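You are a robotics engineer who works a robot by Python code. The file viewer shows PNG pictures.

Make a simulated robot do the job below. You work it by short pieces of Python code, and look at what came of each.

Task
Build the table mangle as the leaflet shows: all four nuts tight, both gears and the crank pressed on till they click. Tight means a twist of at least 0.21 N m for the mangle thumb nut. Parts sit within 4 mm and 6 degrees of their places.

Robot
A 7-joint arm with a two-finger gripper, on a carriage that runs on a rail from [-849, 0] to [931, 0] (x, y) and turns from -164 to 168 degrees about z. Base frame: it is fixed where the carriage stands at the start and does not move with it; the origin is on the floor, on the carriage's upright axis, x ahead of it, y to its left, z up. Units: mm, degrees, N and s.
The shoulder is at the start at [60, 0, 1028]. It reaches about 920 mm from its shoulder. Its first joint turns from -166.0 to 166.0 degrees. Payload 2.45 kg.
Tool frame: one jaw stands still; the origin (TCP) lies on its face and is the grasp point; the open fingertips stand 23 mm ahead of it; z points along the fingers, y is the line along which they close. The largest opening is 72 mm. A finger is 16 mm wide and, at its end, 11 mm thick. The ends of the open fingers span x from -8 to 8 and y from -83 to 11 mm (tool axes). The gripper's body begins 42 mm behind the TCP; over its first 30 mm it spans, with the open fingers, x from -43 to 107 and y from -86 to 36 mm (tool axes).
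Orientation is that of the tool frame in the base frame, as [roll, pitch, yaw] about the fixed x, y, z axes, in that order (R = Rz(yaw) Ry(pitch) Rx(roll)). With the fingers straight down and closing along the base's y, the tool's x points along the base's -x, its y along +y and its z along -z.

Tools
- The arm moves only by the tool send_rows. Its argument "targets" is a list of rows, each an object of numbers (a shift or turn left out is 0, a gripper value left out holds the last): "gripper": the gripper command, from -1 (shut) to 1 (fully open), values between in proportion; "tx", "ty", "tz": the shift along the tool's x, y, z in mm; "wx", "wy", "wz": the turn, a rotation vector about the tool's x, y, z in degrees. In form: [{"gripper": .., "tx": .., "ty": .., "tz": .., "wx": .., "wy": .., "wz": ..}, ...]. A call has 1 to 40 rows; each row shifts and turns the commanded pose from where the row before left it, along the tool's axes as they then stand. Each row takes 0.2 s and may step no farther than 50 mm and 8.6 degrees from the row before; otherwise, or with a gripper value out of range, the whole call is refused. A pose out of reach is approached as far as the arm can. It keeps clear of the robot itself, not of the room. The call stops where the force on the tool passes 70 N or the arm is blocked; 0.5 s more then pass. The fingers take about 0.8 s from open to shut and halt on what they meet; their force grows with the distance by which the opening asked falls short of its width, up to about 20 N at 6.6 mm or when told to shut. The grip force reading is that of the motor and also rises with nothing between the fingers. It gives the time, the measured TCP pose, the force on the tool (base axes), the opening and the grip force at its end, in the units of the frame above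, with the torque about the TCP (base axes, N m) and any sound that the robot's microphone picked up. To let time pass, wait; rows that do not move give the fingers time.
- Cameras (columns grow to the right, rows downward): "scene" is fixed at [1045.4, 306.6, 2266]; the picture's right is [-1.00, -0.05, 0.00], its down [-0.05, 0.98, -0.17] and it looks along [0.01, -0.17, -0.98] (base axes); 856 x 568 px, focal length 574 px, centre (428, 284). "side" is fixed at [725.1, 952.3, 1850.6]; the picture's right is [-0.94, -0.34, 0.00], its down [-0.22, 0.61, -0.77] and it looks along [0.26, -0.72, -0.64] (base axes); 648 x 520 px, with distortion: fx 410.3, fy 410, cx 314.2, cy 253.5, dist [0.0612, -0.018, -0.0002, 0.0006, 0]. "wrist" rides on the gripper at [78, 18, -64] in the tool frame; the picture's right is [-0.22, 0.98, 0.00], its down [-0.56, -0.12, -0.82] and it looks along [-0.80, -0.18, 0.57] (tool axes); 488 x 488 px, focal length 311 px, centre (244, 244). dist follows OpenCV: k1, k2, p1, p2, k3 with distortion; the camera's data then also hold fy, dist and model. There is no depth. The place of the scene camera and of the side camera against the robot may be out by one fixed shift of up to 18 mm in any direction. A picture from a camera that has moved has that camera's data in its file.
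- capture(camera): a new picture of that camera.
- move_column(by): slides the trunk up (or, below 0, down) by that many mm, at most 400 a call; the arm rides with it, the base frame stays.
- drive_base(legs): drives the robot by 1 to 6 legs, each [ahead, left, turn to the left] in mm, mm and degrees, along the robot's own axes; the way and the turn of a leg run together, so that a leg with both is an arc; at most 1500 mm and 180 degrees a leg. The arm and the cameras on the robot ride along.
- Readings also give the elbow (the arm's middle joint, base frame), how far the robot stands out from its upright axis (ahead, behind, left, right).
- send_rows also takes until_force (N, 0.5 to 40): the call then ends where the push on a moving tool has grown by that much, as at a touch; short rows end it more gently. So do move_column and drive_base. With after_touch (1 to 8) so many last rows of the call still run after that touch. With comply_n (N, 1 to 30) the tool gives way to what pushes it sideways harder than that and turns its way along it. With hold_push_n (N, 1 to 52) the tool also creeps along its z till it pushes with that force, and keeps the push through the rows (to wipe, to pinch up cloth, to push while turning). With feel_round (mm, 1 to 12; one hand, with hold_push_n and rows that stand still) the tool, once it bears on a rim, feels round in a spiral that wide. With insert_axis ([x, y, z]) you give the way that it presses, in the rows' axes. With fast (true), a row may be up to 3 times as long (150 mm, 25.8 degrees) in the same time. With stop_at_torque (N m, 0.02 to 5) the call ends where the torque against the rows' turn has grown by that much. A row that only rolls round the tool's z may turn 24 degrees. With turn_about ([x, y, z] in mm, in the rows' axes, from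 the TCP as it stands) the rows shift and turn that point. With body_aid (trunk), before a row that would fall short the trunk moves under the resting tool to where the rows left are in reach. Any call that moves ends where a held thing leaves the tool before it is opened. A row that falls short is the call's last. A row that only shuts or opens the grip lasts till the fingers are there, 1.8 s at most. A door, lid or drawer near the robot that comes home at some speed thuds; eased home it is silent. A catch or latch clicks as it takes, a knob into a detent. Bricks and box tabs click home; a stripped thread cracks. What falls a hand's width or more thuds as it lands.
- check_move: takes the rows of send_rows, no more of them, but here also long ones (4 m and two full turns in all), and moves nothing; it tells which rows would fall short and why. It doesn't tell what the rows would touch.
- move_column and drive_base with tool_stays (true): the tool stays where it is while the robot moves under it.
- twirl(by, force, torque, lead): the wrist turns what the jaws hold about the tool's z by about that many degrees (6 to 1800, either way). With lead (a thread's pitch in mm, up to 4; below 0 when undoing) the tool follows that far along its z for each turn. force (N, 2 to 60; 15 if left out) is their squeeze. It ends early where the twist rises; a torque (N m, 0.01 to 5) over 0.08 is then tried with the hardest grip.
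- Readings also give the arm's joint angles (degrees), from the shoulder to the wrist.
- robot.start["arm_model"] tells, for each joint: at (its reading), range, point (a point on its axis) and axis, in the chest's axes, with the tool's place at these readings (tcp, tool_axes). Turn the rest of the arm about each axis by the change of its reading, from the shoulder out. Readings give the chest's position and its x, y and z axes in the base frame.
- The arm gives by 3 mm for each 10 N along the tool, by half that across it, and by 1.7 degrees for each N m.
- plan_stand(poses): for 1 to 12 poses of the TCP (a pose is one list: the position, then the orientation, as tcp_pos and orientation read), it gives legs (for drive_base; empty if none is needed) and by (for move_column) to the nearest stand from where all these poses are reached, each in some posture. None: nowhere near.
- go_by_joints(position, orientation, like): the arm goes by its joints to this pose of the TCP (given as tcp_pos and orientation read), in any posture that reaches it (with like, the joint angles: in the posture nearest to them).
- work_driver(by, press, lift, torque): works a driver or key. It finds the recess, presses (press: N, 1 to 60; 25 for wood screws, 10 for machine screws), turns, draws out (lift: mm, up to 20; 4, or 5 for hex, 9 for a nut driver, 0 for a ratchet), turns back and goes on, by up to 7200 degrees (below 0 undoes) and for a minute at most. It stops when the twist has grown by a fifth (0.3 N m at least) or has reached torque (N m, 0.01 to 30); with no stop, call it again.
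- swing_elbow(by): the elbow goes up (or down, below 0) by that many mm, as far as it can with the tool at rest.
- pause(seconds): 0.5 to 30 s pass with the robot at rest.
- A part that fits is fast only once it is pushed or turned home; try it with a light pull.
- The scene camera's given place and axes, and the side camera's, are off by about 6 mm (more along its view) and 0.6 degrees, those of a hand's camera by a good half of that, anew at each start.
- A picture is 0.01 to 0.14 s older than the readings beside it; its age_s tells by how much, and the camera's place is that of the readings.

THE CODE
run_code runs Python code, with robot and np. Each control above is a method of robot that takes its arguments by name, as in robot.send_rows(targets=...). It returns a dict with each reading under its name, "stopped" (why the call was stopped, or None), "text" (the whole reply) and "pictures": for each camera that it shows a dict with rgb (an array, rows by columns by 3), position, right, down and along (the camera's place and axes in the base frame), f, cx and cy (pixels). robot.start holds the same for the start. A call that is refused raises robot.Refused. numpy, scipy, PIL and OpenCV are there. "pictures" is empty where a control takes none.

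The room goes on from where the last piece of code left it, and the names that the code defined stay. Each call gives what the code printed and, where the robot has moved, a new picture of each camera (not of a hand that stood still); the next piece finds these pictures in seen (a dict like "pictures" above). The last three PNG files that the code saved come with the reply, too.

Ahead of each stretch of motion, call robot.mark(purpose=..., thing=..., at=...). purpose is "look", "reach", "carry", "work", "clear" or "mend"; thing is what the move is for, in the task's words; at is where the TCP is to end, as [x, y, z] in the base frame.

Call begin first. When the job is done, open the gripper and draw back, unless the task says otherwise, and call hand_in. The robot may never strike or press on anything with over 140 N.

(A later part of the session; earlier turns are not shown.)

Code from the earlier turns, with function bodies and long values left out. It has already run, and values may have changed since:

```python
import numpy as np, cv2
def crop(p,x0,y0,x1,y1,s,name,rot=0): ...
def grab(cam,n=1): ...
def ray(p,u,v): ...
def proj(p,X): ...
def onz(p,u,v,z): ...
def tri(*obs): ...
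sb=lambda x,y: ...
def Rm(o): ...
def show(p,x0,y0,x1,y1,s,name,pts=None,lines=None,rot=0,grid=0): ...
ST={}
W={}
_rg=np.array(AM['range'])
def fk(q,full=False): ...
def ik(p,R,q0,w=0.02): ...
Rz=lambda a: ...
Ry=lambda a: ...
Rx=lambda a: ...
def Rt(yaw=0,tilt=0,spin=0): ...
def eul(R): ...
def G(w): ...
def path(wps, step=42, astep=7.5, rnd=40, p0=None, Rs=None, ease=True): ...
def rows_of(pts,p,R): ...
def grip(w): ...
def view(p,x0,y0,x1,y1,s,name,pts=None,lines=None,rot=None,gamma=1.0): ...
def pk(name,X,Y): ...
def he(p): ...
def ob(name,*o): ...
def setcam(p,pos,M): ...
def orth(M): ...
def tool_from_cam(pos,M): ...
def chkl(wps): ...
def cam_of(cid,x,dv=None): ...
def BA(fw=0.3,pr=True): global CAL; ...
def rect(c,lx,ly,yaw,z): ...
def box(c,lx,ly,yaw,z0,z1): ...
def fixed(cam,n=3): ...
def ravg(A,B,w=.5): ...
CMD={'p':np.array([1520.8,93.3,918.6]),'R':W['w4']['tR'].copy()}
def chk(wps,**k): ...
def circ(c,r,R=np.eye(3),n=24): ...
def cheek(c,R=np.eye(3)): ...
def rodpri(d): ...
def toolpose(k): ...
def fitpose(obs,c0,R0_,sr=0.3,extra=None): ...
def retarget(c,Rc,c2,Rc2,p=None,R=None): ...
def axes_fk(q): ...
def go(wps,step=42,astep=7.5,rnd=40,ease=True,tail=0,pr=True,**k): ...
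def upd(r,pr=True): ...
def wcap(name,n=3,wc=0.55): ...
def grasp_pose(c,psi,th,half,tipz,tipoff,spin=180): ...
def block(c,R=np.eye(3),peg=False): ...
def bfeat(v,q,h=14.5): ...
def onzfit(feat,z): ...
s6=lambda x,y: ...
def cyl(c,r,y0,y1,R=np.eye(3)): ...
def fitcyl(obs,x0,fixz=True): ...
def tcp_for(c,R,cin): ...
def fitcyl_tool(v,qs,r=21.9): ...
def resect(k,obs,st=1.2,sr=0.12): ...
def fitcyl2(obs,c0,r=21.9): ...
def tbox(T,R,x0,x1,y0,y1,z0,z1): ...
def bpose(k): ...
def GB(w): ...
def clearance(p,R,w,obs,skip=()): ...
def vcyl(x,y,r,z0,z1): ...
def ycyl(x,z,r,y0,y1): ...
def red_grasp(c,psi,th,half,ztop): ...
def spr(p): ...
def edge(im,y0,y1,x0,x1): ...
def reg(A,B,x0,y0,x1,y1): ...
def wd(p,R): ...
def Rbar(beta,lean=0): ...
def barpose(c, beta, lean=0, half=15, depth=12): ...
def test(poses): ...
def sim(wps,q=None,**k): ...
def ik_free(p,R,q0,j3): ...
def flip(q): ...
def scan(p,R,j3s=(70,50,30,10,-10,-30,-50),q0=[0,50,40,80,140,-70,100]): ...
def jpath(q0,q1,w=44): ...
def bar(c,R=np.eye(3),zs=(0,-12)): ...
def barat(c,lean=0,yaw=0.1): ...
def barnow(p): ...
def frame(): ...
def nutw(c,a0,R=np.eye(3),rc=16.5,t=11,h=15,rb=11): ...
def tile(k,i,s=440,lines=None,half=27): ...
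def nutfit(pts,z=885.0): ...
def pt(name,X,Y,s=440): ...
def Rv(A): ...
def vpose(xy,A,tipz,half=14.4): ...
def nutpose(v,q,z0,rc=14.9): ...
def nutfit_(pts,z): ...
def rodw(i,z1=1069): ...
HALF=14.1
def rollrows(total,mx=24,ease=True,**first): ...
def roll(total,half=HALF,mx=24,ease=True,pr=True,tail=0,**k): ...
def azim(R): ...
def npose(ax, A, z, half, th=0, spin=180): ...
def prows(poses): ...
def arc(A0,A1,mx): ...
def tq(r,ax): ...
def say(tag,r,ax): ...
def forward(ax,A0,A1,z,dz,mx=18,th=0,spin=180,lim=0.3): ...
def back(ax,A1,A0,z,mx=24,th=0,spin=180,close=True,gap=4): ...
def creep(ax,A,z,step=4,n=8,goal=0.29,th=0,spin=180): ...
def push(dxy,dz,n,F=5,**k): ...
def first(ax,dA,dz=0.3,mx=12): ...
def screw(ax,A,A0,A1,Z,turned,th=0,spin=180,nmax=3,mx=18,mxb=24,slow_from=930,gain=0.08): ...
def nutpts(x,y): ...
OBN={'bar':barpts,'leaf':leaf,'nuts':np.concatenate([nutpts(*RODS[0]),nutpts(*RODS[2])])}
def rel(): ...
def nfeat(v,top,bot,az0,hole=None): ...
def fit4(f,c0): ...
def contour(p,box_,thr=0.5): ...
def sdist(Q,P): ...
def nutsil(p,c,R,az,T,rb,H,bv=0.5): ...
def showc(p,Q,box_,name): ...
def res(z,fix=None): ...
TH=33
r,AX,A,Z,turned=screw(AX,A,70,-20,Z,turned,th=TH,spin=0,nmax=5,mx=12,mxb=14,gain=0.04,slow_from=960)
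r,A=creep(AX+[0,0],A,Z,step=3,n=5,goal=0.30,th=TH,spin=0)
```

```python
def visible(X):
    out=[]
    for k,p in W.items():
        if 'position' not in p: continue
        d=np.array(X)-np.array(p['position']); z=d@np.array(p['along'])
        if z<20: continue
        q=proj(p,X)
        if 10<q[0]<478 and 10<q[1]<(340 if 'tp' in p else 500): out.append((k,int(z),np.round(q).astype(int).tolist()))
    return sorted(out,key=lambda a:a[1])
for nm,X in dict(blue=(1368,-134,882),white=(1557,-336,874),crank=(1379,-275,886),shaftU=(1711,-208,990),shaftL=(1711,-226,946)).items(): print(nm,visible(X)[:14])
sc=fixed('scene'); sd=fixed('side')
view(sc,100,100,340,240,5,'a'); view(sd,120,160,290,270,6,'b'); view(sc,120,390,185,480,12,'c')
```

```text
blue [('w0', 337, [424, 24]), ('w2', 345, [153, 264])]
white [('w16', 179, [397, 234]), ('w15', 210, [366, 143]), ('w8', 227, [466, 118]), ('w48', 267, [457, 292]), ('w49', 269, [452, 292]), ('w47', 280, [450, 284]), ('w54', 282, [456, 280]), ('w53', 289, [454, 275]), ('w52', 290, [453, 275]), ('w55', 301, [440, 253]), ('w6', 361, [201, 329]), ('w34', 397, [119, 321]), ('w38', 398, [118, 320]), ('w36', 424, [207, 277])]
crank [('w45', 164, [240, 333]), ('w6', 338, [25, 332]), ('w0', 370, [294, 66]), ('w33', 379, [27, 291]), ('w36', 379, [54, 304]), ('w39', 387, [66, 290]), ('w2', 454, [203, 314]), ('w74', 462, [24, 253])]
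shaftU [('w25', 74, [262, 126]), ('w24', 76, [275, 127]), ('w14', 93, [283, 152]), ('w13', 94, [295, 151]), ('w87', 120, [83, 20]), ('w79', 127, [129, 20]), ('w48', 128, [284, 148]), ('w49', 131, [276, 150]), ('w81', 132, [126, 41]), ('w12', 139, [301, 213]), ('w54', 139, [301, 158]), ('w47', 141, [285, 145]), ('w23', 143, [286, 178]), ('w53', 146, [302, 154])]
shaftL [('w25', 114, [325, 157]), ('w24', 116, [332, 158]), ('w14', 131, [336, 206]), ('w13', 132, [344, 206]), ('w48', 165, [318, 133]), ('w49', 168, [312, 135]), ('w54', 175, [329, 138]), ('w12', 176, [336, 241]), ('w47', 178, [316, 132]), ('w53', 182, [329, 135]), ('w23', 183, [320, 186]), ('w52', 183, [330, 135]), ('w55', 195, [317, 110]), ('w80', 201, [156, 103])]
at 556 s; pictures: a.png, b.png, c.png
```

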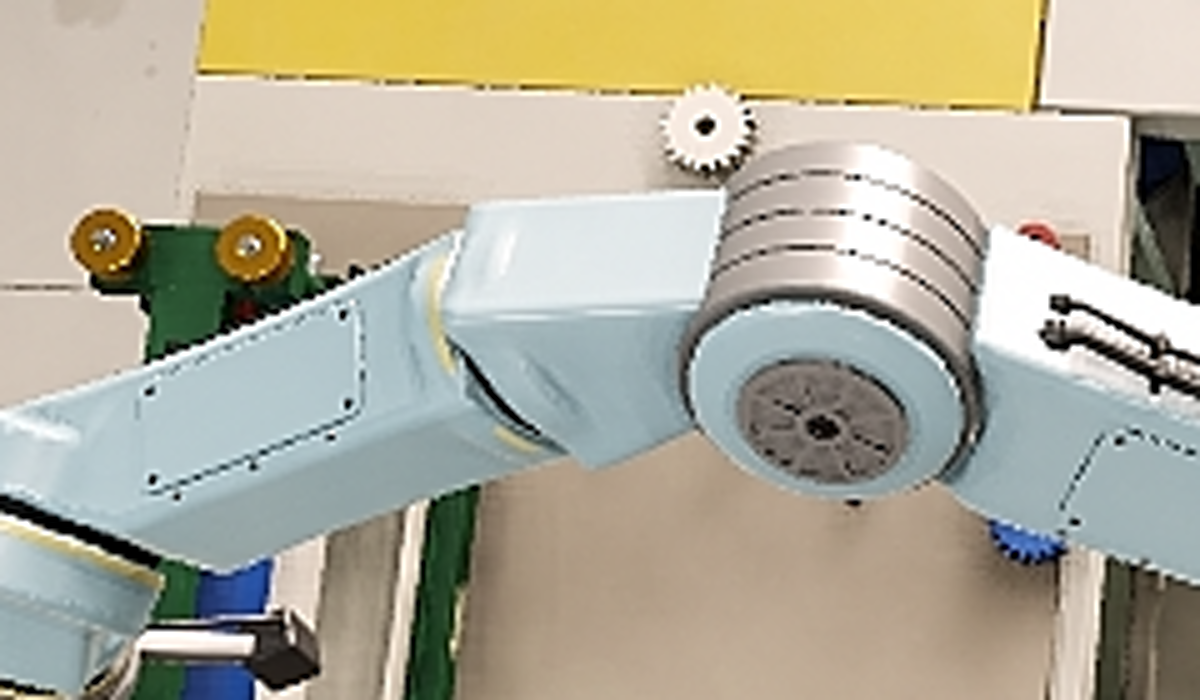

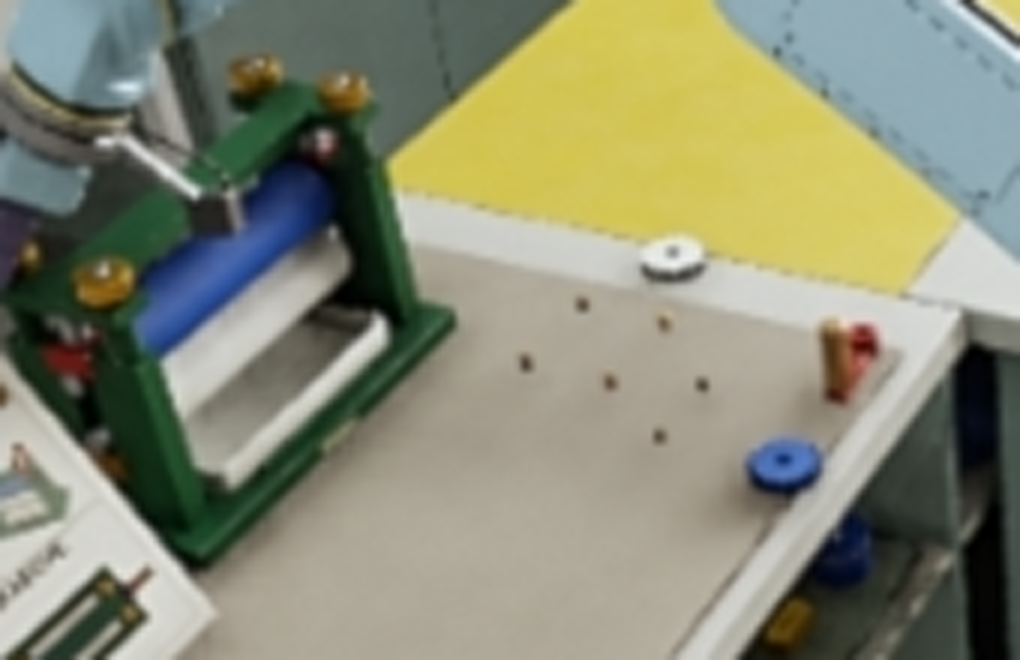

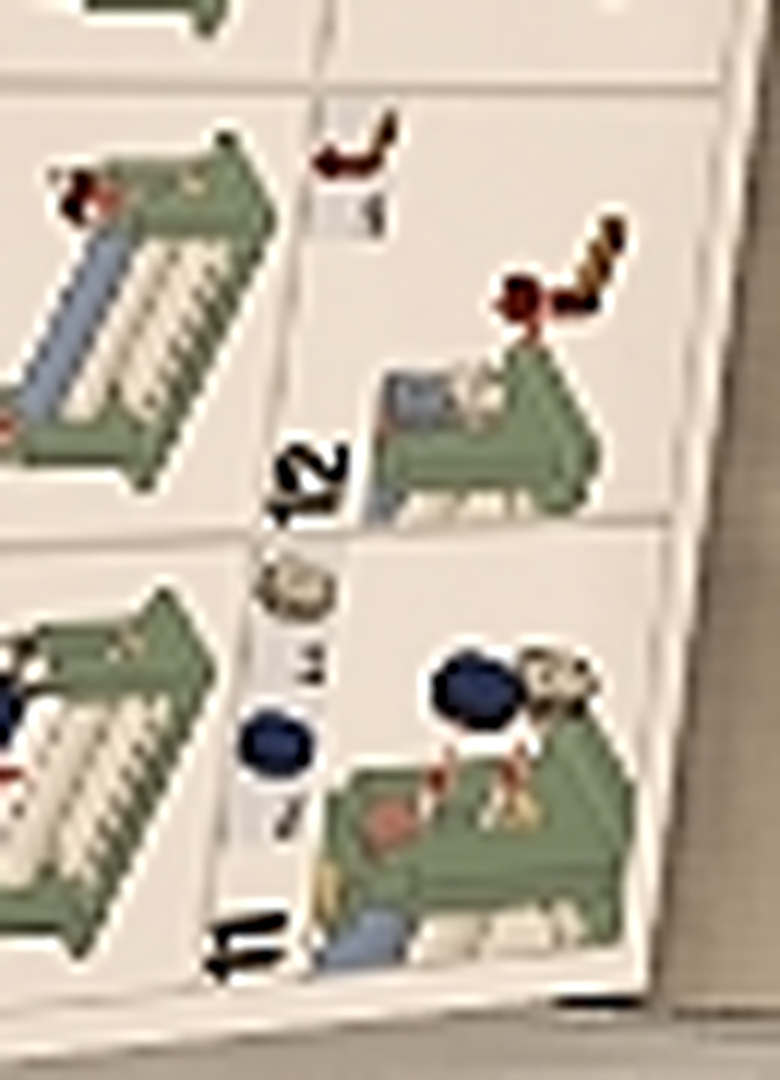

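```python
view(W['w25'],200,40,420,260,4,'a',gamma=0.7)
view(W['w14'],220,70,420,280,4,'b',gamma=0.7)
print(visible((1640,440,905))[:14]); print(visible((1640,350,905))[:14])
view(W['w16'],340,180,460,290,8,'c',gamma=1.0)
```

```text
[('w90', 397, [440, 66]), ('w91', 400, [438, 74]), ('w92', 400, [438, 76]), ('w72', 500, [135, 279]), ('w71', 517, [271, 286]), ('w70', 527, [269, 277]), ('w69', 530, [270, 274]), ('w73', 530, [243, 281]), ('w81', 686, [320, 332]), ('w79', 706, [269, 333]), ('w78', 718, [268, 324])]
[('w37', 142, [334, 87]), ('w90', 319, [444, 25]), ('w91', 322, [441, 35]), ('w92', 323, [441, 37]), ('w72', 437, [151, 252]), ('w71', 443, [272, 257]), ('w70', 453, [271, 248]), ('w69', 456, [271, 244]), ('w73', 456, [246, 252]), ('w64', 498, [343, 338]), ('w63', 515, [283, 321]), ('w81', 614, [318, 317]), ('w79', 632, [270, 319]), ('w78', 644, [269, 308])]
at 556 s; pictures: a.png, b.png, c.png
```

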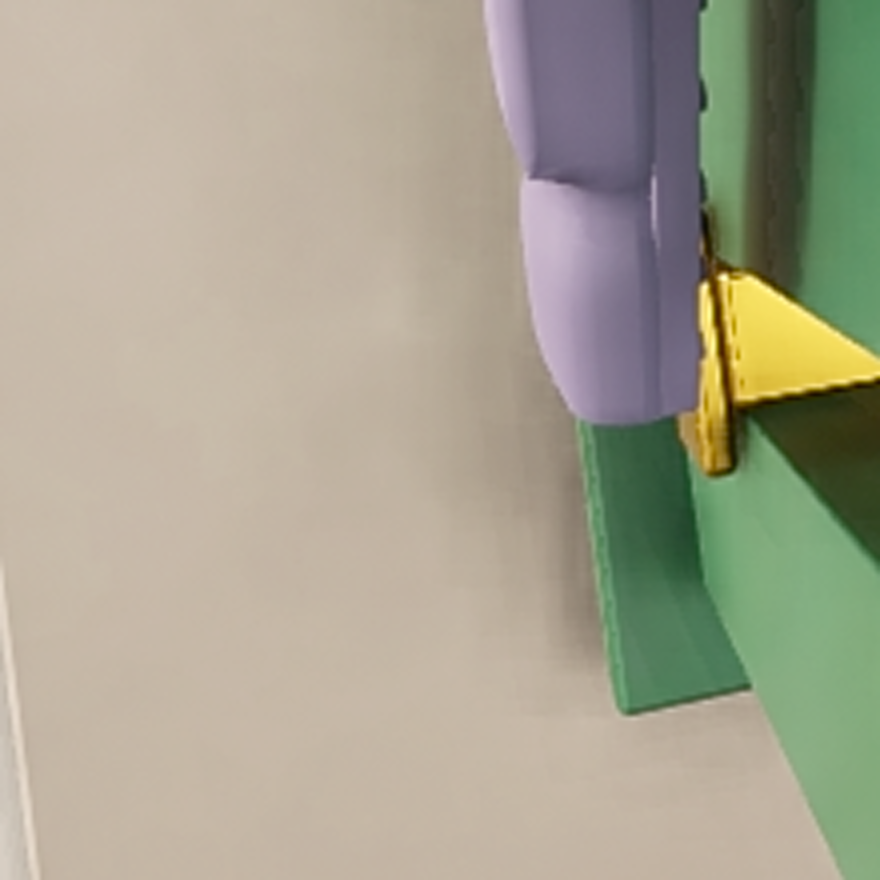

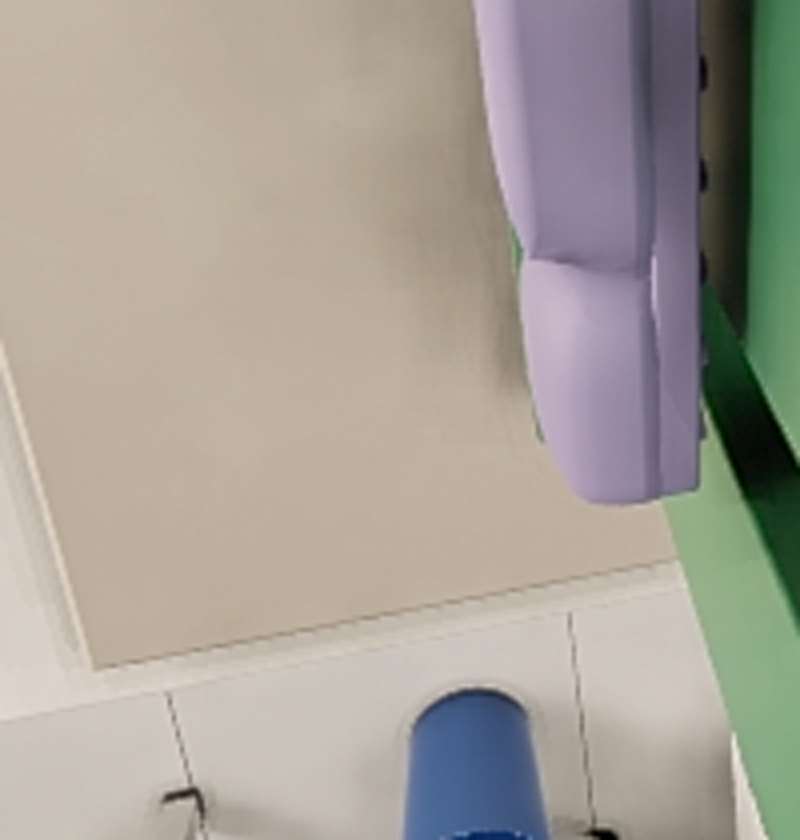

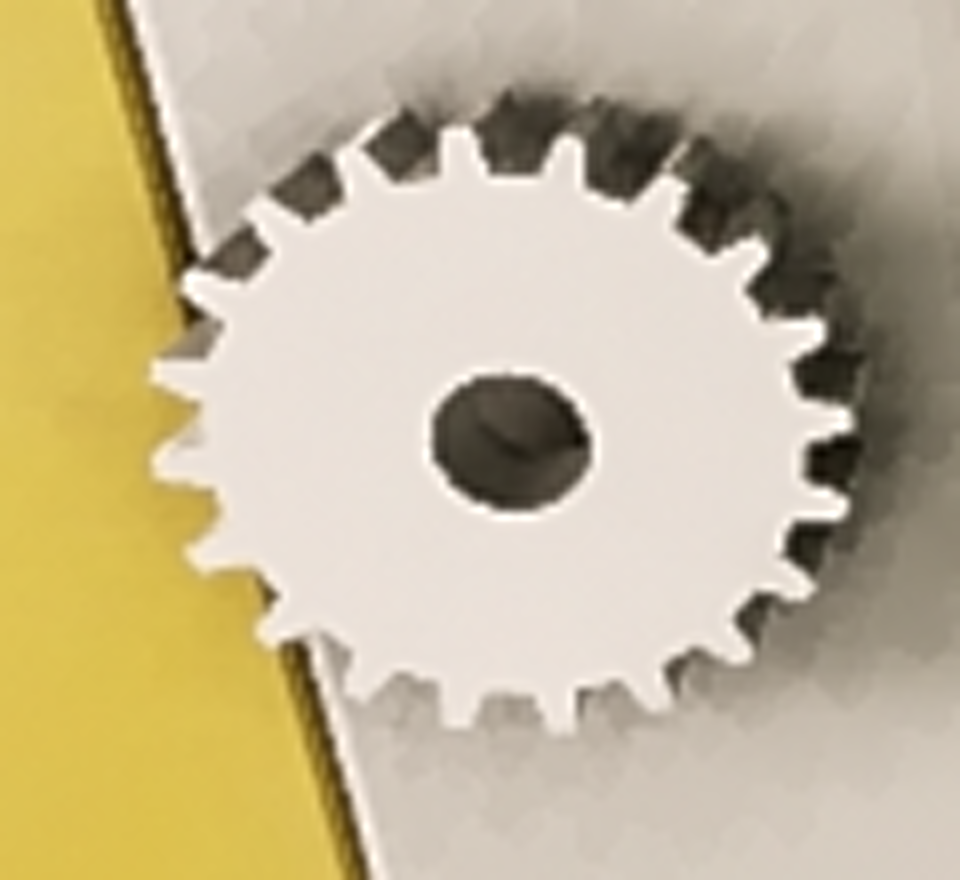

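```python
print([k for k in W][-60:])
view(W['w48'],250,80,370,200,8,'a',gamma=0.7)
view(W['w55'],250,60,370,180,8,'b',gamma=0.7)
view(W['w81'],60,0,220,150,6,'c',gamma=0.7)
```

```text
['w40', 'w41', 'w42', 'w43', 'w44', 'w45', 'w46', 'w47', 'w48', 'w49', 'w50', 'w51', 'w52', 'w53', 'w54', 'w55', 'w56', 'w57', 'w58', 'w59', 'w60', 'w61', 'w62', 'w63', 'w64', 'w65', 'w66', 'w67', 'w68', 'w69', 'w70', 'w71', 'w72', 'w73', 'w74', 'w75', 'w76', 'w77', 'w78', 'w79', 'w80', 'w81', 'w82', 'w83', 'w84', 'w85', 'w86', 'w87', 'w88', 'w89', 'w90', 'w91', 'w92', 'w93', 'w94', 'w95', 'w96', 'w97', 'w98', 'w99']
at 556 s; pictures: a.png, b.png, c.png
```

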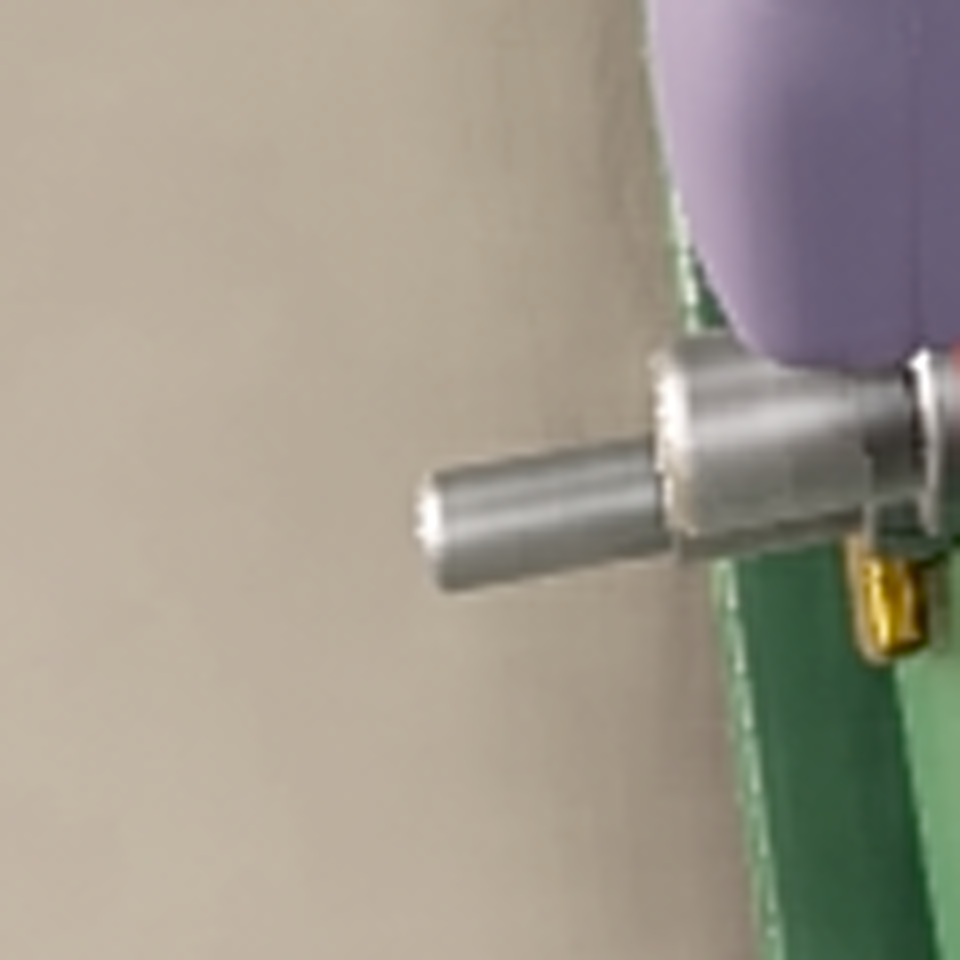

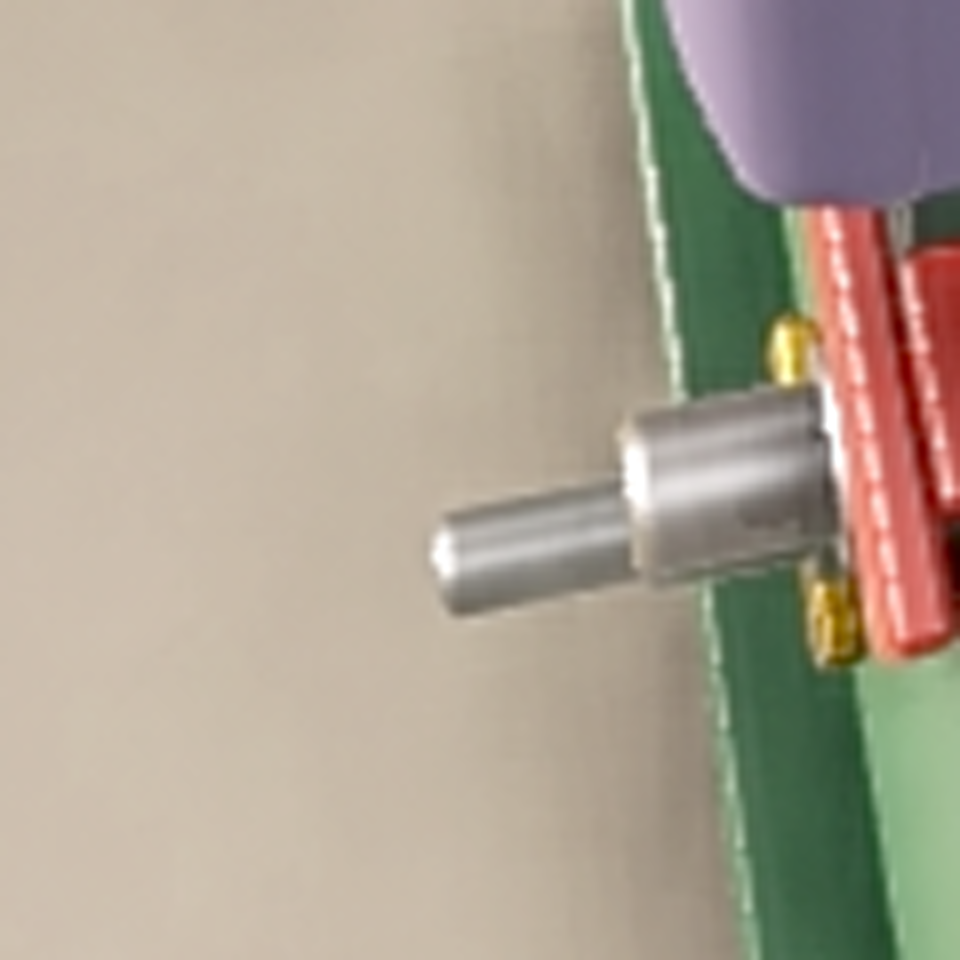

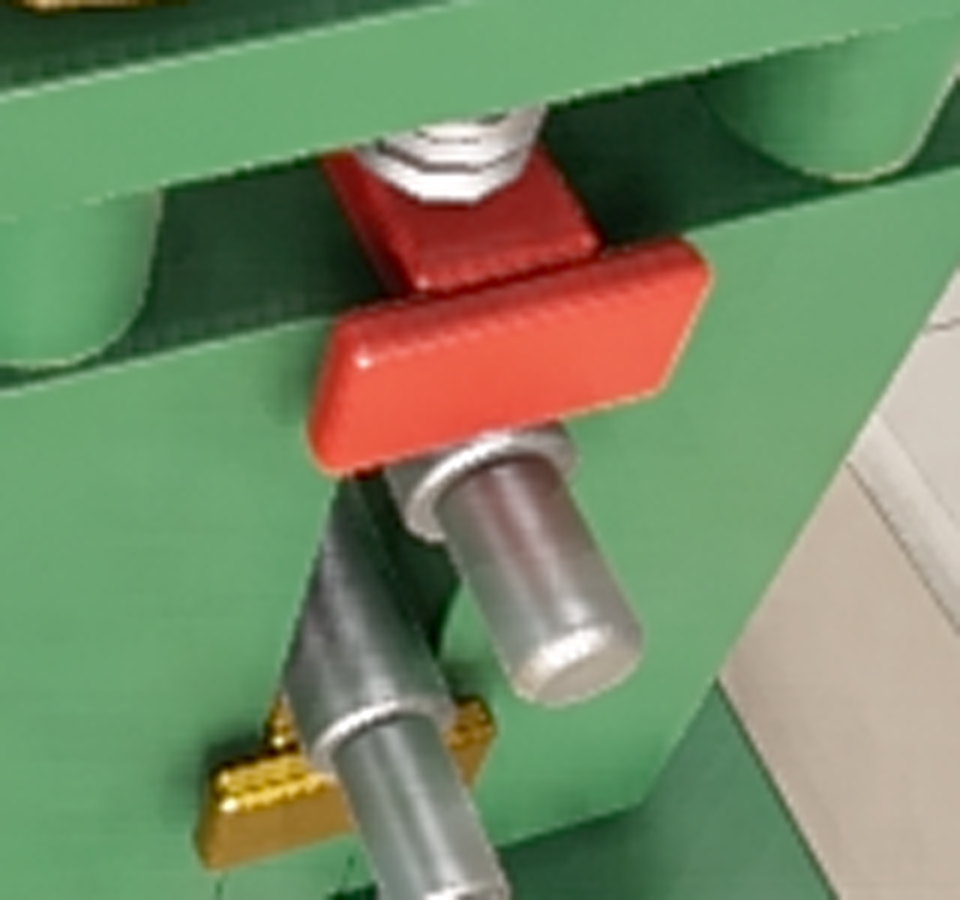

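```python
print(_rg.tolist())
def Mp(rho):
    r=np.radians(rho); return np.array([[np.cos(r),np.sin(r),0],[0,0,-1],[-np.sin(r),np.cos(r),0]])
def gpose(c,M,t,half,h,s=0):
    # c: centre of the part's inner (lower) face; M: part frame (x forward, z outward); pad corner h above that face, s forward
    R=M@Rt(0,t,180); corner=np.array(c,float)+M@[s,-half,h]
    return corner-R@[-8,0,23],R
for t,rho,y,z in ((45,30,-212,990),(45,35,-212,990),(45,40,-230,946),(48,55,-208,946),(48,55,-196,946),(50,55,-208,946),(50,60,-208,946)):
    p,R=gpose((1711,y,z),Mp(rho),t,23.5,2); print(t,rho,y,np.round(p,1),round(wd(p,R),1),np.round(R[:,2],2).tolist(),np.round(R[:,1],2).tolist())
print(Rt(0,45,180).round(2).tolist())
```

```text
[[-164.0, 164.0], [-84.0, 118.0], [-147.0, 147.0], [2.0, 147.0], [-164.0, 164.0], [-164.0, 164.0], [-172.0, 172.0]]
45 30 -212 [1690.1 -235.9  975. ] 696.9 [0.61, 0.71, -0.35] [-0.5, 0.0, -0.87]
45 35 -212 [1688.8 -235.9  976.8] 700.1 [0.58, 0.71, -0.41] [-0.57, 0.0, -0.82]
45 40 -230 [1687.8 -253.9  934.8] 717.7 [0.54, 0.71, -0.45] [-0.64, 0.0, -0.77]
48 55 -208 [1685.  -231.3  942.1] 714.7 [0.43, 0.67, -0.61] [-0.82, 0.0, -0.57]
48 55 -196 [1685.  -219.3  942.1] 708.8 [0.43, 0.67, -0.61] [-0.82, 0.0, -0.57]
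50 55 -208 [1684.6 -230.9  942.7] 709.4 [0.44, 0.64, -0.63] [-0.82, 0.0, -0.57]
50 60 -208 [1684.4 -230.9  945.1] 717.6 [0.38, 0.64, -0.66] [-0.87, 0.0, -0.5]
[[0.71, -0.0, 0.71], [-0.0, -1.0, 0.0], [0.71, -0.0, -0.71]]
at 556 s; pictures: none, as the robot has not moved
```

```python
def sols(p,R,j3s=(-60,-30,0,30,60)):
    out=[]
    for j3 in j3s:
        for q5,q6,q7 in ((0,60,0),(0,-60,0),(90,60,90),(-90,60,-90),(90,-60,-90),(-90,-60,90),(0,60,170),(0,-60,170)):
            q,e=ik_free(p,R,[0,50,j3,80,q5,q6,q7],j3)
            if e<0.5 and (q>_rg[:,0]).all() and (q<_rg[:,1]).all() and not any(np.abs(q-o).max()<2 for o in out): out.append(q)
    return np.round(np.array(out)).astype(int)
print('place blue'); print(sols(*gpose((1711,-205,990),Mp(30),45,23.5,2),j3s=(-30,0,30)))
print('place white'); print(sols(*gpose((1711,-205,946),Mp(55),48,23.5,2),j3s=(-30,0,30)))
for psi in (-60,-30,0,30,60,90):
    print('blue',psi); print(sols(*gpose((1368,-134,870.5),Rz(psi),45,23.5,2),j3s=(0,)))
for psi in (0,30,60):
    print('white',psi); print(sols(*gpose((1557,-336,863),Rz(psi),48,23.5,2),j3s=(0,)))
print('crank'); print(sols(*gpose((1379,-275,870.5),Rz(97),45,10,2),j3s=(-30,0,30)))
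```

```text
place blue
[[  20   76  -30   51  -45 -102   24]
 [  20   76  -30   51   72  102  141]
 [  31   73    0   51  -78  -84   16]
 [  31   73    0   51   53   84  148]
 [  42   76   30   51   30   69  160]
 [  42   76   30   51 -112  -69   18]]
place white
[[  20   79  -30   40  -65  -99   50]
 [  20   79  -30   40   54   99  170]
 [  29   77    0   40  -99  -85   48]
 [  38   79   30   40    4   76 -169]
 [  38   79   30   40 -133  -76   54]]
blue -60
[[   5   49    0  145 -151   63   -3]
 [   5   49    0  145   63  -63 -149]]
blue -30
[]
blue 0
[[  33   49    0  146  134   68  -28]
 [  33   49    0  146   -9  -68 -171]]
blue 30
[[  39   49    0  134   99   54  -18]
 [  39   49    0  134  -53  -54 -170]]
blue 60
[[  38   50    0  121   59   55   -3]
 [  38   50    0  121  -92  -55 -154]]
blue 90
[[  34   54    0  108   26   67    0]
 [  34   54    0  108 -117  -67 -144]]
white 0
[[  40   60    0   93  103   36   26]
 [  40   60    0   93  -59  -36 -136]]
white 30
[[  43   67    0   74   54   58   38]
 [  43   67    0   74  -95  -58 -111]]
white 60
[[  42   79    0   43   20   92   30]
 [  42   79    0   43 -104  -92  -95]]
crank
[[  26   65  -30   85   16  104  -28]
 [  26   65  -30   85  -99 -104 -142]
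 [  44   61    0   85    2   88   -5]
 [  44   61    0   85 -127  -88 -133]
 [  62   65   30   85  -21   81   19]
 [  62   65   30   85 -155  -81 -115]]
at 556 s; pictures: none, as the robot has not moved
```

```python
CMD['p'],CMD['R']=ST['p'].copy(),ST['R'].copy()
def grid(x0,x1,y0,y1,z0,z1,d=5):
    X,Y,Z_=np.meshgrid(np.arange(x0,x1+.1,d),np.arange(y0,y1+.1,d),np.arange(z0,z1+.1,d)); P=np.c_[X.ravel(),Y.ravel(),Z_.ravel()]
    m=(P[:,0]<x0+d/2)|(P[:,0]>x1-d)|(P[:,1]<y0+d/2)|(P[:,1]>y1-d)|(P[:,2]>z1-d); return P[m]
OG={'crank':np.r_[vcyl(1372.6,-223.3,7,870,928),vcyl(1379.1,-275,11,870,887)],'mangle':grid(1662,1762,-195,70,870,1070),'leaf':OBN['leaf'],
    'pins':np.concatenate([vcyl(x,y,4,870,885) for x,y in((1518.5,-180.3),(1582.5,-180.3),(1519,-255),(1583,-255),(1460,-140.6),(1460,-200.5))])}
def lowest(p,R,w):
    z=[ (p+R@np.array([x,y,zz]))[2] for a,b in GB(w).values() for x in(a[0],b[0]) for y in(a[1],b[1]) for zz in(a[2],b[2])]
    return round(min(z),1)
for psi in (12,20,28,36,44):
    p,R=gpose((1368,-134,870.5),Rz(psi),45,28,2); print(psi,clearance(p,R,56,{k:OG[k] for k in('crank','pins')}),lowest(p,R,56),sols(p+[0,0,40],R,j3s=(0,)).tolist())
q0=np.array(ST['r']['joint angles'])
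p0,R0c=CMD['p'].copy(),CMD['R'].copy()
up=p0+R0c[:,1]*3+np.array([-15,-8,40])
q1,_=ik(up,R0c,q0)
ph,Rh=gpose((1368,-134,870.5+45),Rz(25),45,28,2)
for j3 in (0,15):
    q2,e=ik_free(ph,Rh,[39,49,0,134,-53,-54,-170],j3); print(q2.round(),e)
    for u in np.linspace(0,1,11):
        pp,RR=fk(q1+u*(q2-q1)); print(round(u,1),pp.round(),RR[:,2].round(2),lowest(pp,RR,56),clearance(pp,RR,56,{k:OG[k] for k in('crank','mangle','leaf')}))
```

```text
12 {'crank': ('body', 22.6), 'pins': ('fix', 73.4)} 872.5 [[37, 41, 0, 143, 119, 55, -19], [37, 41, 0, 143, -32, -55, -169]]
20 {'crank': ('body', 16.0), 'pins': ('fix', 68.9)} 872.5 [[38, 41, 0, 139, 108, 53, -15], [38, 41, 0, 139, -44, -53, -167]]
28 {'crank': ('body', 10.0), 'pins': ('fix', 63.2)} 872.5 [[39, 42, 0, 136, 97, 51, -11], [39, 42, 0, 136, -56, -51, -163]]
36 {'crank': ('body', 4.0), 'pins': ('fix', 57.8)} 872.5 [[40, 42, 0, 132, 85, 51, -6], [40, 42, 0, 132, -68, -51, -159]]
44 {'crank': ('body', 0.0), 'pins': ('fix', 52.9)} 872.5 [[40, 43, 0, 129, 74, 52, -2], [40, 43, 0, 129, -78, -52, -155]]
[  39.   41.    0.  137.  -52.  -52. -164.] 4.272639914013796e-13
0.0 [1714.   53. 1118.] [ 0.5  0.3 -0.8] 1094.0 {'crank': ('cam', 358.6), 'mangle': ('mov', 24.0), 'leaf': ('fix', 41.2)}
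0.1 [1708.    4. 1083.] [ 0.5  0.2 -0.8] 1056.4 {'crank': ('cam', 306.5), 'mangle': ('fix', 0.0), 'leaf': ('fix', 82.9)}
0.2 [1694.  -42. 1053.] [ 0.5  0.1 -0.8] 1024.5 {'crank': ('cam', 269.1), 'mangle': ('fix', 0.0), 'leaf': ('motor', 126.7)}
0.3 [1672.  -85. 1025.] [ 0.6  0.1 -0.8] 997.9 {'crank': ('cam', 251.1), 'mangle': ('fix', 0.0), 'leaf': ('motor', 163.3)}
0.4 [1644. -121. 1001.] [ 0.6  0.  -0.8] 973.6 {'crank': ('wrist', 230.6), 'mangle': ('mov', 0.0), 'leaf': ('body', 193.9)}
0.5 [1609. -150.  980.] [ 0.6  0.  -0.8] 952.0 {'crank': ('ring', 181.4), 'mangle': ('mov', 0.0), 'leaf': ('body', 208.8)}
0.6 [1568. -171.  962.] [ 0.6  0.  -0.8] 934.4 {'crank': ('ring', 123.3), 'mangle': ('mov', 39.1), 'leaf': ('mov', 232.7)}
0.7 [1522. -183.  948.] [ 0.6  0.1 -0.8] 921.3 {'crank': ('ring', 74.3), 'mangle': ('mov', 99.8), 'leaf': ('mov', 264.5)}
0.8 [1472. -186.  938.] [ 0.6  0.1 -0.8] 913.3 {'crank': ('motor', 38.9), 'mangle': ('cam', 139.4), 'leaf': ('mov', 302.5)}
0.9 [1421. -179.  935.] [ 0.6  0.2 -0.7] 911.6 {'crank': ('motor', 13.9), 'mangle': ('cam', 186.5), 'leaf': ('mov', 347.8)}
1.0 [1370. -164.  939.] [ 0.6  0.3 -0.7] 917.5 {'crank': ('body', 34.3), 'mangle': ('cam', 239.2), 'leaf': ('cam', 387.0)}
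[  51.   42.   15.  137.  -52.  -41. -174.] 8.310897108009308e-13
0.0 [1714.   53. 1118.] [ 0.5  0.3 -0.8] 1094.0 {'crank': ('cam', 358.6), 'mangle': ('mov', 24.0), 'leaf': ('fix', 41.2)}
0.1 [1705.    1. 1085.] [ 0.5  0.2 -0.8] 1058.5 {'crank': ('cam', 304.4), 'mangle': ('fix', 0.0), 'leaf': ('fix', 85.9)}
0.2 [1689.  -46. 1055.] [ 0.5  0.1 -0.8] 1027.5 {'crank': ('cam', 265.5), 'mangle': ('fix', 0.0), 'leaf': ('motor', 134.6)}
0.3 [1666.  -89. 1029.] [ 0.5  0.1 -0.8] 1000.9 {'crank': ('cam', 246.7), 'mangle': ('fix', 0.0), 'leaf': ('motor', 172.5)}
0.4 [1636. -125. 1004.] [ 0.6  0.1 -0.8] 977.0 {'crank': ('wrist', 230.0), 'mangle': ('mov', 0.0), 'leaf': ('body', 203.9)}
0.5 [1600. -154.  983.] [ 0.6  0.  -0.8] 954.9 {'crank': ('ring', 177.4), 'mangle': ('mov', 0.0), 'leaf': ('mov', 218.1)}
0.6 [1559. -174.  965.] [ 0.6  0.1 -0.8] 936.8 {'crank': ('ring', 119.7), 'mangle': ('mov', 46.9), 'leaf': ('mov', 238.7)}
0.7 [1515. -185.  950.] [ 0.6  0.1 -0.8] 923.2 {'crank': ('ring', 71.6), 'mangle': ('mov', 106.5), 'leaf': ('mov', 269.7)}
0.8 [1467. -187.  940.] [ 0.6  0.1 -0.8] 914.7 {'crank': ('motor', 37.0), 'mangle': ('cam', 142.9), 'leaf': ('mov', 305.9)}
0.9 [1418. -179.  936.] [ 0.6  0.2 -0.8] 912.4 {'crank': ('motor', 15.9), 'mangle': ('cam', 188.3), 'leaf': ('mov', 349.4)}
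1.0 [1370. -164.  939.] [ 0.6  0.3 -0.7] 917.5 {'crank': ('body', 34.3), 'mangle': ('cam', 239.2), 'leaf': ('cam', 387.0)}
at 556 s; pictures: none, as the robot has not moved
```

```python
from scipy.ndimage import map_coordinates
def phase(p,c,rs=(21.5,22.5,23.2),ch=lambda im:im[...,0],N=20,M=np.eye(3),sel=None):
    im=ch(np.asarray(p['rgb']).astype(float)); a=np.radians(np.arange(0,360,1.0)); v=0
    if sel is not None: a=a[sel(np.degrees(a))]
    for r_ in rs:
        q=proj(p,np.array(c)+np.c_[r_*np.cos(a),r_*np.sin(a),0*a]@M.T); v=v+map_coordinates(im,[q[:,1]-.5,q[:,0]-.5],order=1)/len(rs)
    z=np.mean((v-v.mean())*np.exp(1j*N*a)); return round(np.degrees(np.angle(z))/N%(360/N),1),round(abs(z),1)
st=dict(sc); st['rgb']=robot.start['pictures']['scene']['rgb']
for N in (18,19,20,21,22): print(N,phase(st,(1368.1,-134,882),ch=lambda im:-im[...,0],N=N),phase(st,(1557.3,-336.3,874),ch=lambda im:im[...,2],N=N))
view(st,285,135,330,220,12,'a',lines=[circ((1368.1,-134,882),24),circ((1372.6,-223.3,927.5),6),circ((1379.1,-275,886.7),10)])
view(W['w45'],170,270,330,380,6,'b',gamma=0.8)
view(W['w0'],240,0,480,130,4,'c',gamma=0.8)
```

```text
18 (np.float64(14.7), np.float64(4.2)) (np.float64(18.7), np.float64(4.3))
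19 (np.float64(12.7), np.float64(8.1)) (np.float64(3.9), np.float64(4.0))
20 (np.float64(17.3), np.float64(6.1)) (np.float64(14.1), np.float64(11.6))
21 (np.float64(5.4), np.float64(6.7)) (np.float64(4.8), np.float64(9.7))
22 (np.float64(12.8), np.float64(1.9)) (np.float64(11.5), np.float64(6.3))
at 556 s; pictures: a.png, b.png, c.png
```

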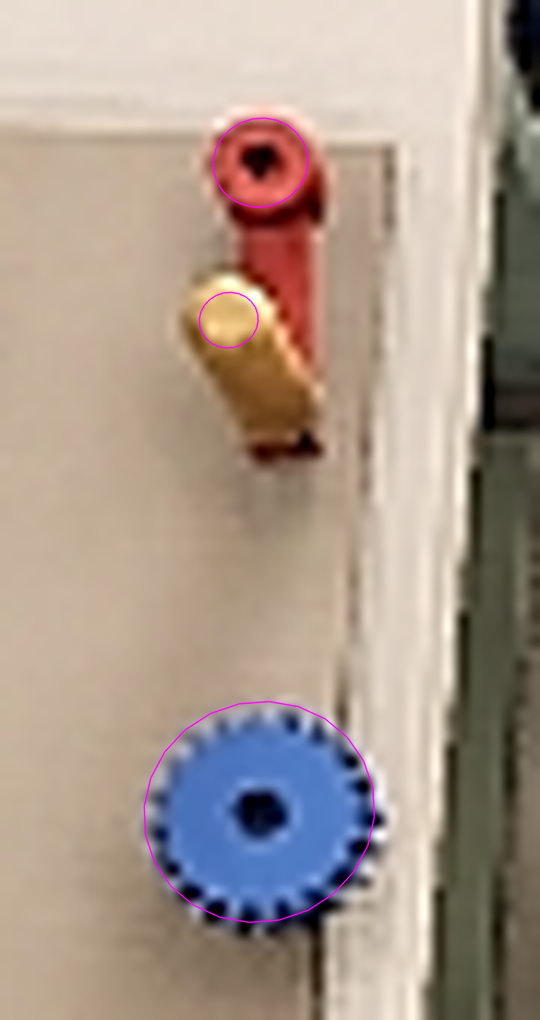

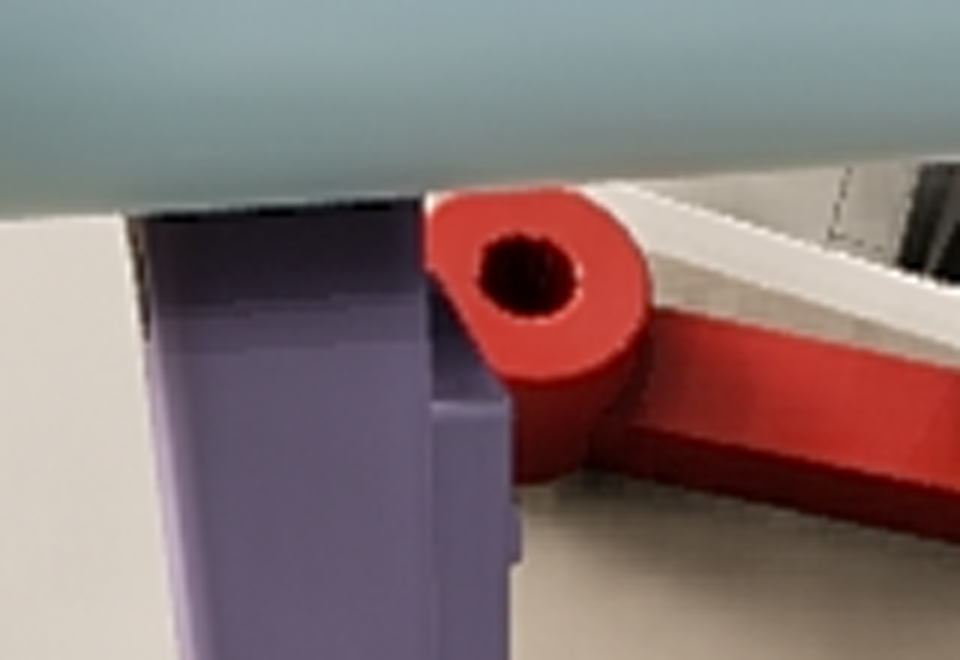

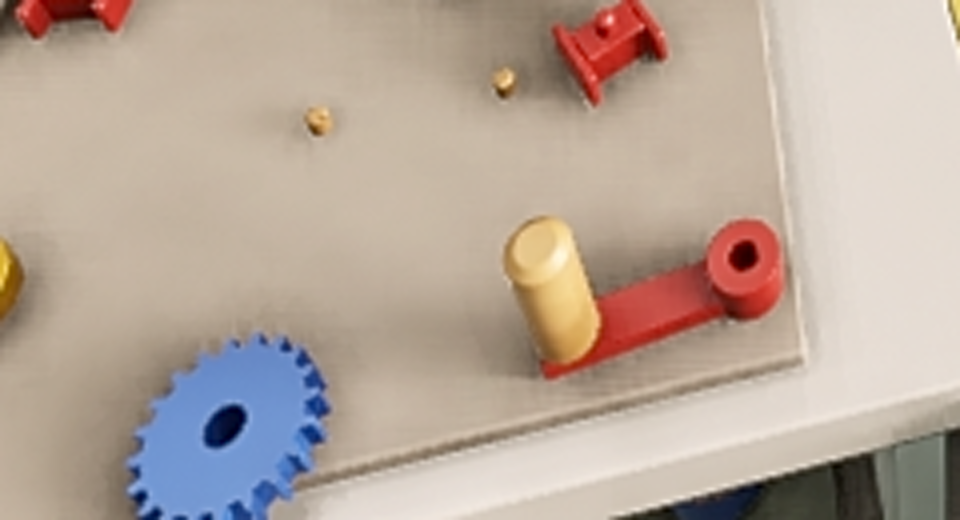

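```python
OG['crank']=np.r_[vcyl(1372.6,-223.3,8.5,870,928),vcyl(1379.1,-275,11.5,870,888)]
up=p0+R0c[:,1]*3+np.array([-12,-6,42])
via=np.array([1570,10,1115.]); Rvia=Rt(34,40,-25)
wps=[(up,R0c,38),(via,Rvia,58)]
Q=sim(wps); print(Q.round().astype(int))
for pp,RR,w_ in path(wps,p0=CMD['p'],Rs=CMD['R'])[0]: print(pp.round(),clearance(pp,RR,58,OBN))
q1=Q[-1,:7]
ph,Rh=gpose((1368,-134,870.5+45),Rz(24),45,28.5,2)
q2,e=ik_free(ph,Rh,[39,49,0,134,-53,-54,-170],0); print(q2.round(),e)
for u in np.linspace(0,1,11):
    pp,RR=fk(q1+u*(q2-q1)); print(round(u,1),pp.round(),RR[:,2].round(2),lowest(pp,RR,58),clearance(pp,RR,58,{k:OG[k] for k in('crank','mangle','pins')}))
```

```text
[[ 14  54  31  61 -21  48 -44   0]
 [ 16  50  32  66 -20  47 -42   0]
 [ 20  45  33  77 -14  38 -36   0]
 [ 25  41  35  87  -8  31 -32   0]
 [ 30  37  38  97  -3  24 -29   0]
 [ 34  35  41 103   1  20 -27   0]
 [ 36  34  42 105   3  18 -26   0]]
[1725.   57. 1095.] {'bar': ('fix', 22.3), 'leaf': ('fix', 26.4), 'nuts': ('fix', 31.2)}
[1707.   52. 1118.] {'bar': ('fix', 45.7), 'leaf': ('fix', 46.4), 'nuts': ('fix', 33.6)}
[1673.   42. 1118.] {'bar': ('mov', 40.1), 'leaf': ('fix', 75.2), 'nuts': ('fix', 25.1)}
[1639.   31. 1117.] {'bar': ('mov', 40.3), 'leaf': ('fix', 105.0), 'nuts': ('fix', 36.8)}
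[1604.   21. 1116.] {'bar': ('mov', 61.8), 'leaf': ('fix', 135.2), 'nuts': ('fix', 58.8)}
[1580.   13. 1115.] {'bar': ('mov', 84.0), 'leaf': ('fix', 156.4), 'nuts': ('fix', 79.2)}
[1570.   10. 1115.] {'bar': ('mov', 94.5), 'leaf': ('fix', 165.5), 'nuts': ('fix', 88.7)}
[  39.   41.    0.  138.  -51.  -52. -164.] 7.853809007389683e-13
0.0 [1570.   10. 1115.] [ 0.5  0.4 -0.8] 1072.6 {'crank': ('cam', 273.6), 'mangle': ('mov', 56.9), 'pins': ('mov', 225.9)}
0.1 [1565.  -30. 1084.] [ 0.6  0.3 -0.8] 1055.5 {'crank': ('cam', 204.7), 'mangle': ('mov', 46.0), 'pins': ('cam', 180.1)}
0.2 [1555.  -67. 1056.] [ 0.6  0.2 -0.8] 1026.5 {'crank': ('cam', 155.3), 'mangle': ('mov', 43.6), 'pins': ('cam', 143.3)}
0.3 [1542.  -98. 1033.] [ 0.6  0.1 -0.8] 1004.9 {'crank': ('cam', 117.4), 'mangle': ('mov', 49.5), 'pins': ('cam', 129.3)}
0.4 [1525. -125. 1012.] [ 0.6  0.1 -0.8] 984.6 {'crank': ('cam', 114.6), 'mangle': ('mov', 64.5), 'pins': ('fix', 110.7)}
0.5 [1506. -145.  994.] [ 0.7  0.1 -0.8] 966.7 {'crank': ('cam', 116.7), 'mangle': ('mov', 85.5), 'pins': ('fix', 86.2)}
0.6 [1483. -160.  978.] [ 0.7  0.1 -0.8] 950.1 {'crank': ('body', 87.6), 'mangle': ('mov', 115.4), 'pins': ('fix', 71.0)}
0.7 [1458. -169.  964.] [ 0.7  0.1 -0.7] 936.8 {'crank': ('body', 55.1), 'mangle': ('mov', 154.2), 'pins': ('fix', 57.0)}
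0.8 [1431. -173.  953.] [ 0.7  0.1 -0.7] 926.8 {'crank': ('body', 34.2), 'mangle': ('cam', 187.1), 'pins': ('fix', 49.4)}
0.9 [1401. -171.  944.] [ 0.7  0.2 -0.7] 920.3 {'crank': ('body', 27.9), 'mangle': ('cam', 210.7), 'pins': ('fix', 59.0)}
1.0 [1370. -164.  939.] [ 0.7  0.3 -0.7] 917.5 {'crank': ('body', 34.1), 'mangle': ('cam', 239.8), 'pins': ('fix', 79.3)}
at 556 s; pictures: none, as the robot has not moved
```

```python
via=np.array([1550,5,1112.]); Rvia=Rt(32,40,-25)
ph,Rh=gpose((1368,-134,870.5+52),Rz(24),45,28.5,2)
robot.mark(purpose='clear',thing='far-left thumb nut',at=np.round(up,1).tolist())
rows,p,R=prows([{'gripper':G(38)},(p0+R0c[:,1]*3+[0,0,2],R0c)])
r=robot.send_rows(targets=rows); upd(r); CMD['p'],CMD['R']=p,R
robot.mark(purpose='reach',thing='blue gear',at=np.round(ph,1).tolist())
r=go([(up,R0c,38),(via,Rvia,58)])
q1=np.array(r['joint angles']); q2,e=ik_free(ph,Rh,[39,49,0,134,-53,-54,-170],0)
worst=min(min(v[1] for v in clearance(*fk(q1+u*(q2-q1)),58,{k:OG[k] for k in('crank','mangle','pins')}).values()) for u in np.linspace(0,1,21)); print('worst',worst)
if worst>20 and not r['stopped']:
    r=robot.go_by_joints(position=ph.tolist(),orientation=list(map(float,eul(Rh))),like=q2.round(1).tolist()); upd(r); CMD['p'],CMD['R']=ph.copy(),Rh.copy()
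    wcap('w100')
```

```text
t 557.1 p [1729.6, 62.4, 1080.9] o [179.8, 33.5, -145.0] F [0.0, 0.1, 1.2] T [0.01, 0.0, -0.03] w 37.6 gf 0.1 q [12.9, 55.6, 30.7, 60.6, -21.0, 46.1, -42.7] []
t 559.2 p [1549.1, 8.1, 1114.2] o [160.6, 35.5, 179.8] F [0.4, 0.1, 0.2] T [0.05, 0.03, -0.01] w 58.0 gf 0.1 q [37.6, 31.7, 43.0, 110.0, 4.8, 14.4, -23.4] []
  cmd [1550.    5. 1112.] reading-cmd [-0.9, 3.1, 2.2] [-0.1, 0.13, -0.94]
worst 36.1
t 564.3 p [1369.7, -165.2, 950.3] o [-180.0, -44.9, 23.7] F [-0.3, -0.1, 0.1] T [0.01, -0.04, 0.03] w 58.0 gf 0.1 q [38.0, 38.9, -1.1, 137.9, -52.6, -51.4, -162.0] []
w100 cam-cmd [0.29, 0.97, 3.74] read-cmd [-0.2, -0.85, 3.88]
at 564 s; pictures: scene, wrist, side
```

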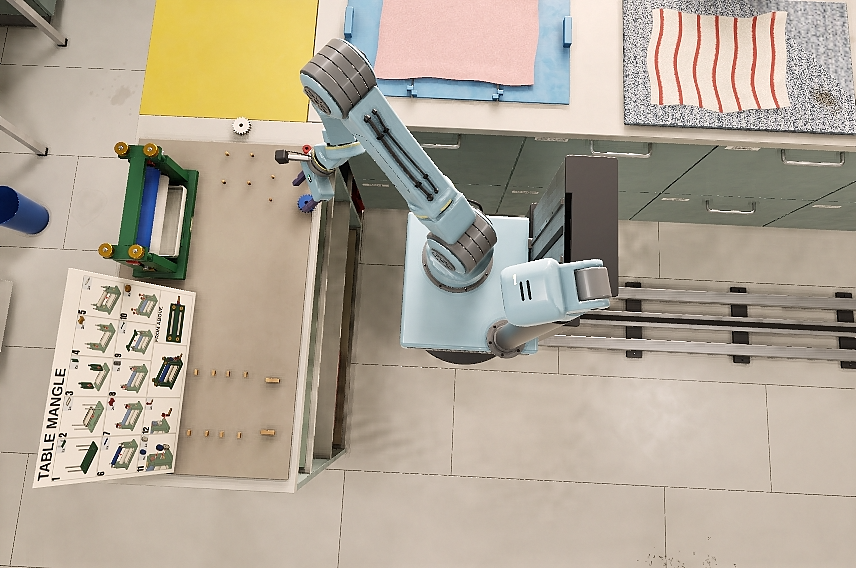

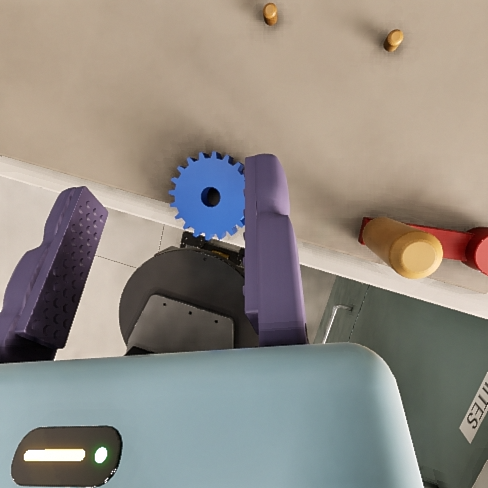

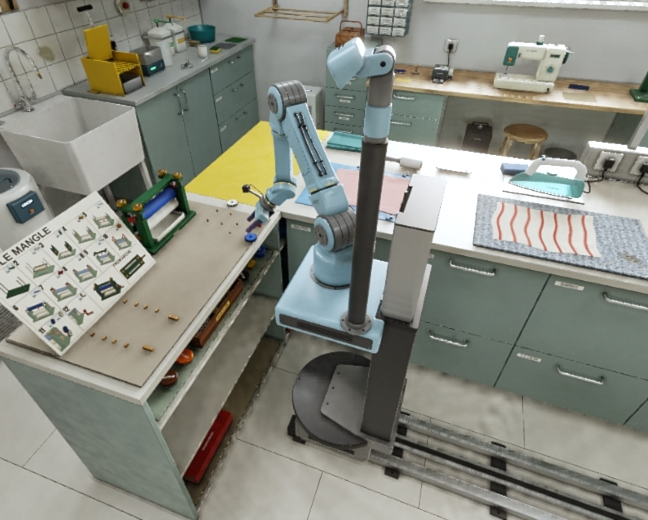

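```python
CMD['p']=0.5*(ST['p']+W['w100']['cp']); CMD['R']=ravg(ST['R'],W['w100']['cR'])
wcap('w100',n=4); w=W['w100']
view(w,155,135,265,255,9,'a',rot=0,gamma=0.8)
view(w,340,195,488,300,6,'b',rot=0,lines=[circ((1372.6,-223.3,927.5),8),circ((1372.6,-223.3,878),8),circ((1379.1,-275,886.7),11)])
```

```text
w100 cam-cmd [0.25, 0.91, -0.07] read-cmd [-0.25, -0.91, 0.07]
at 564 s; pictures: a.png, b.png
```

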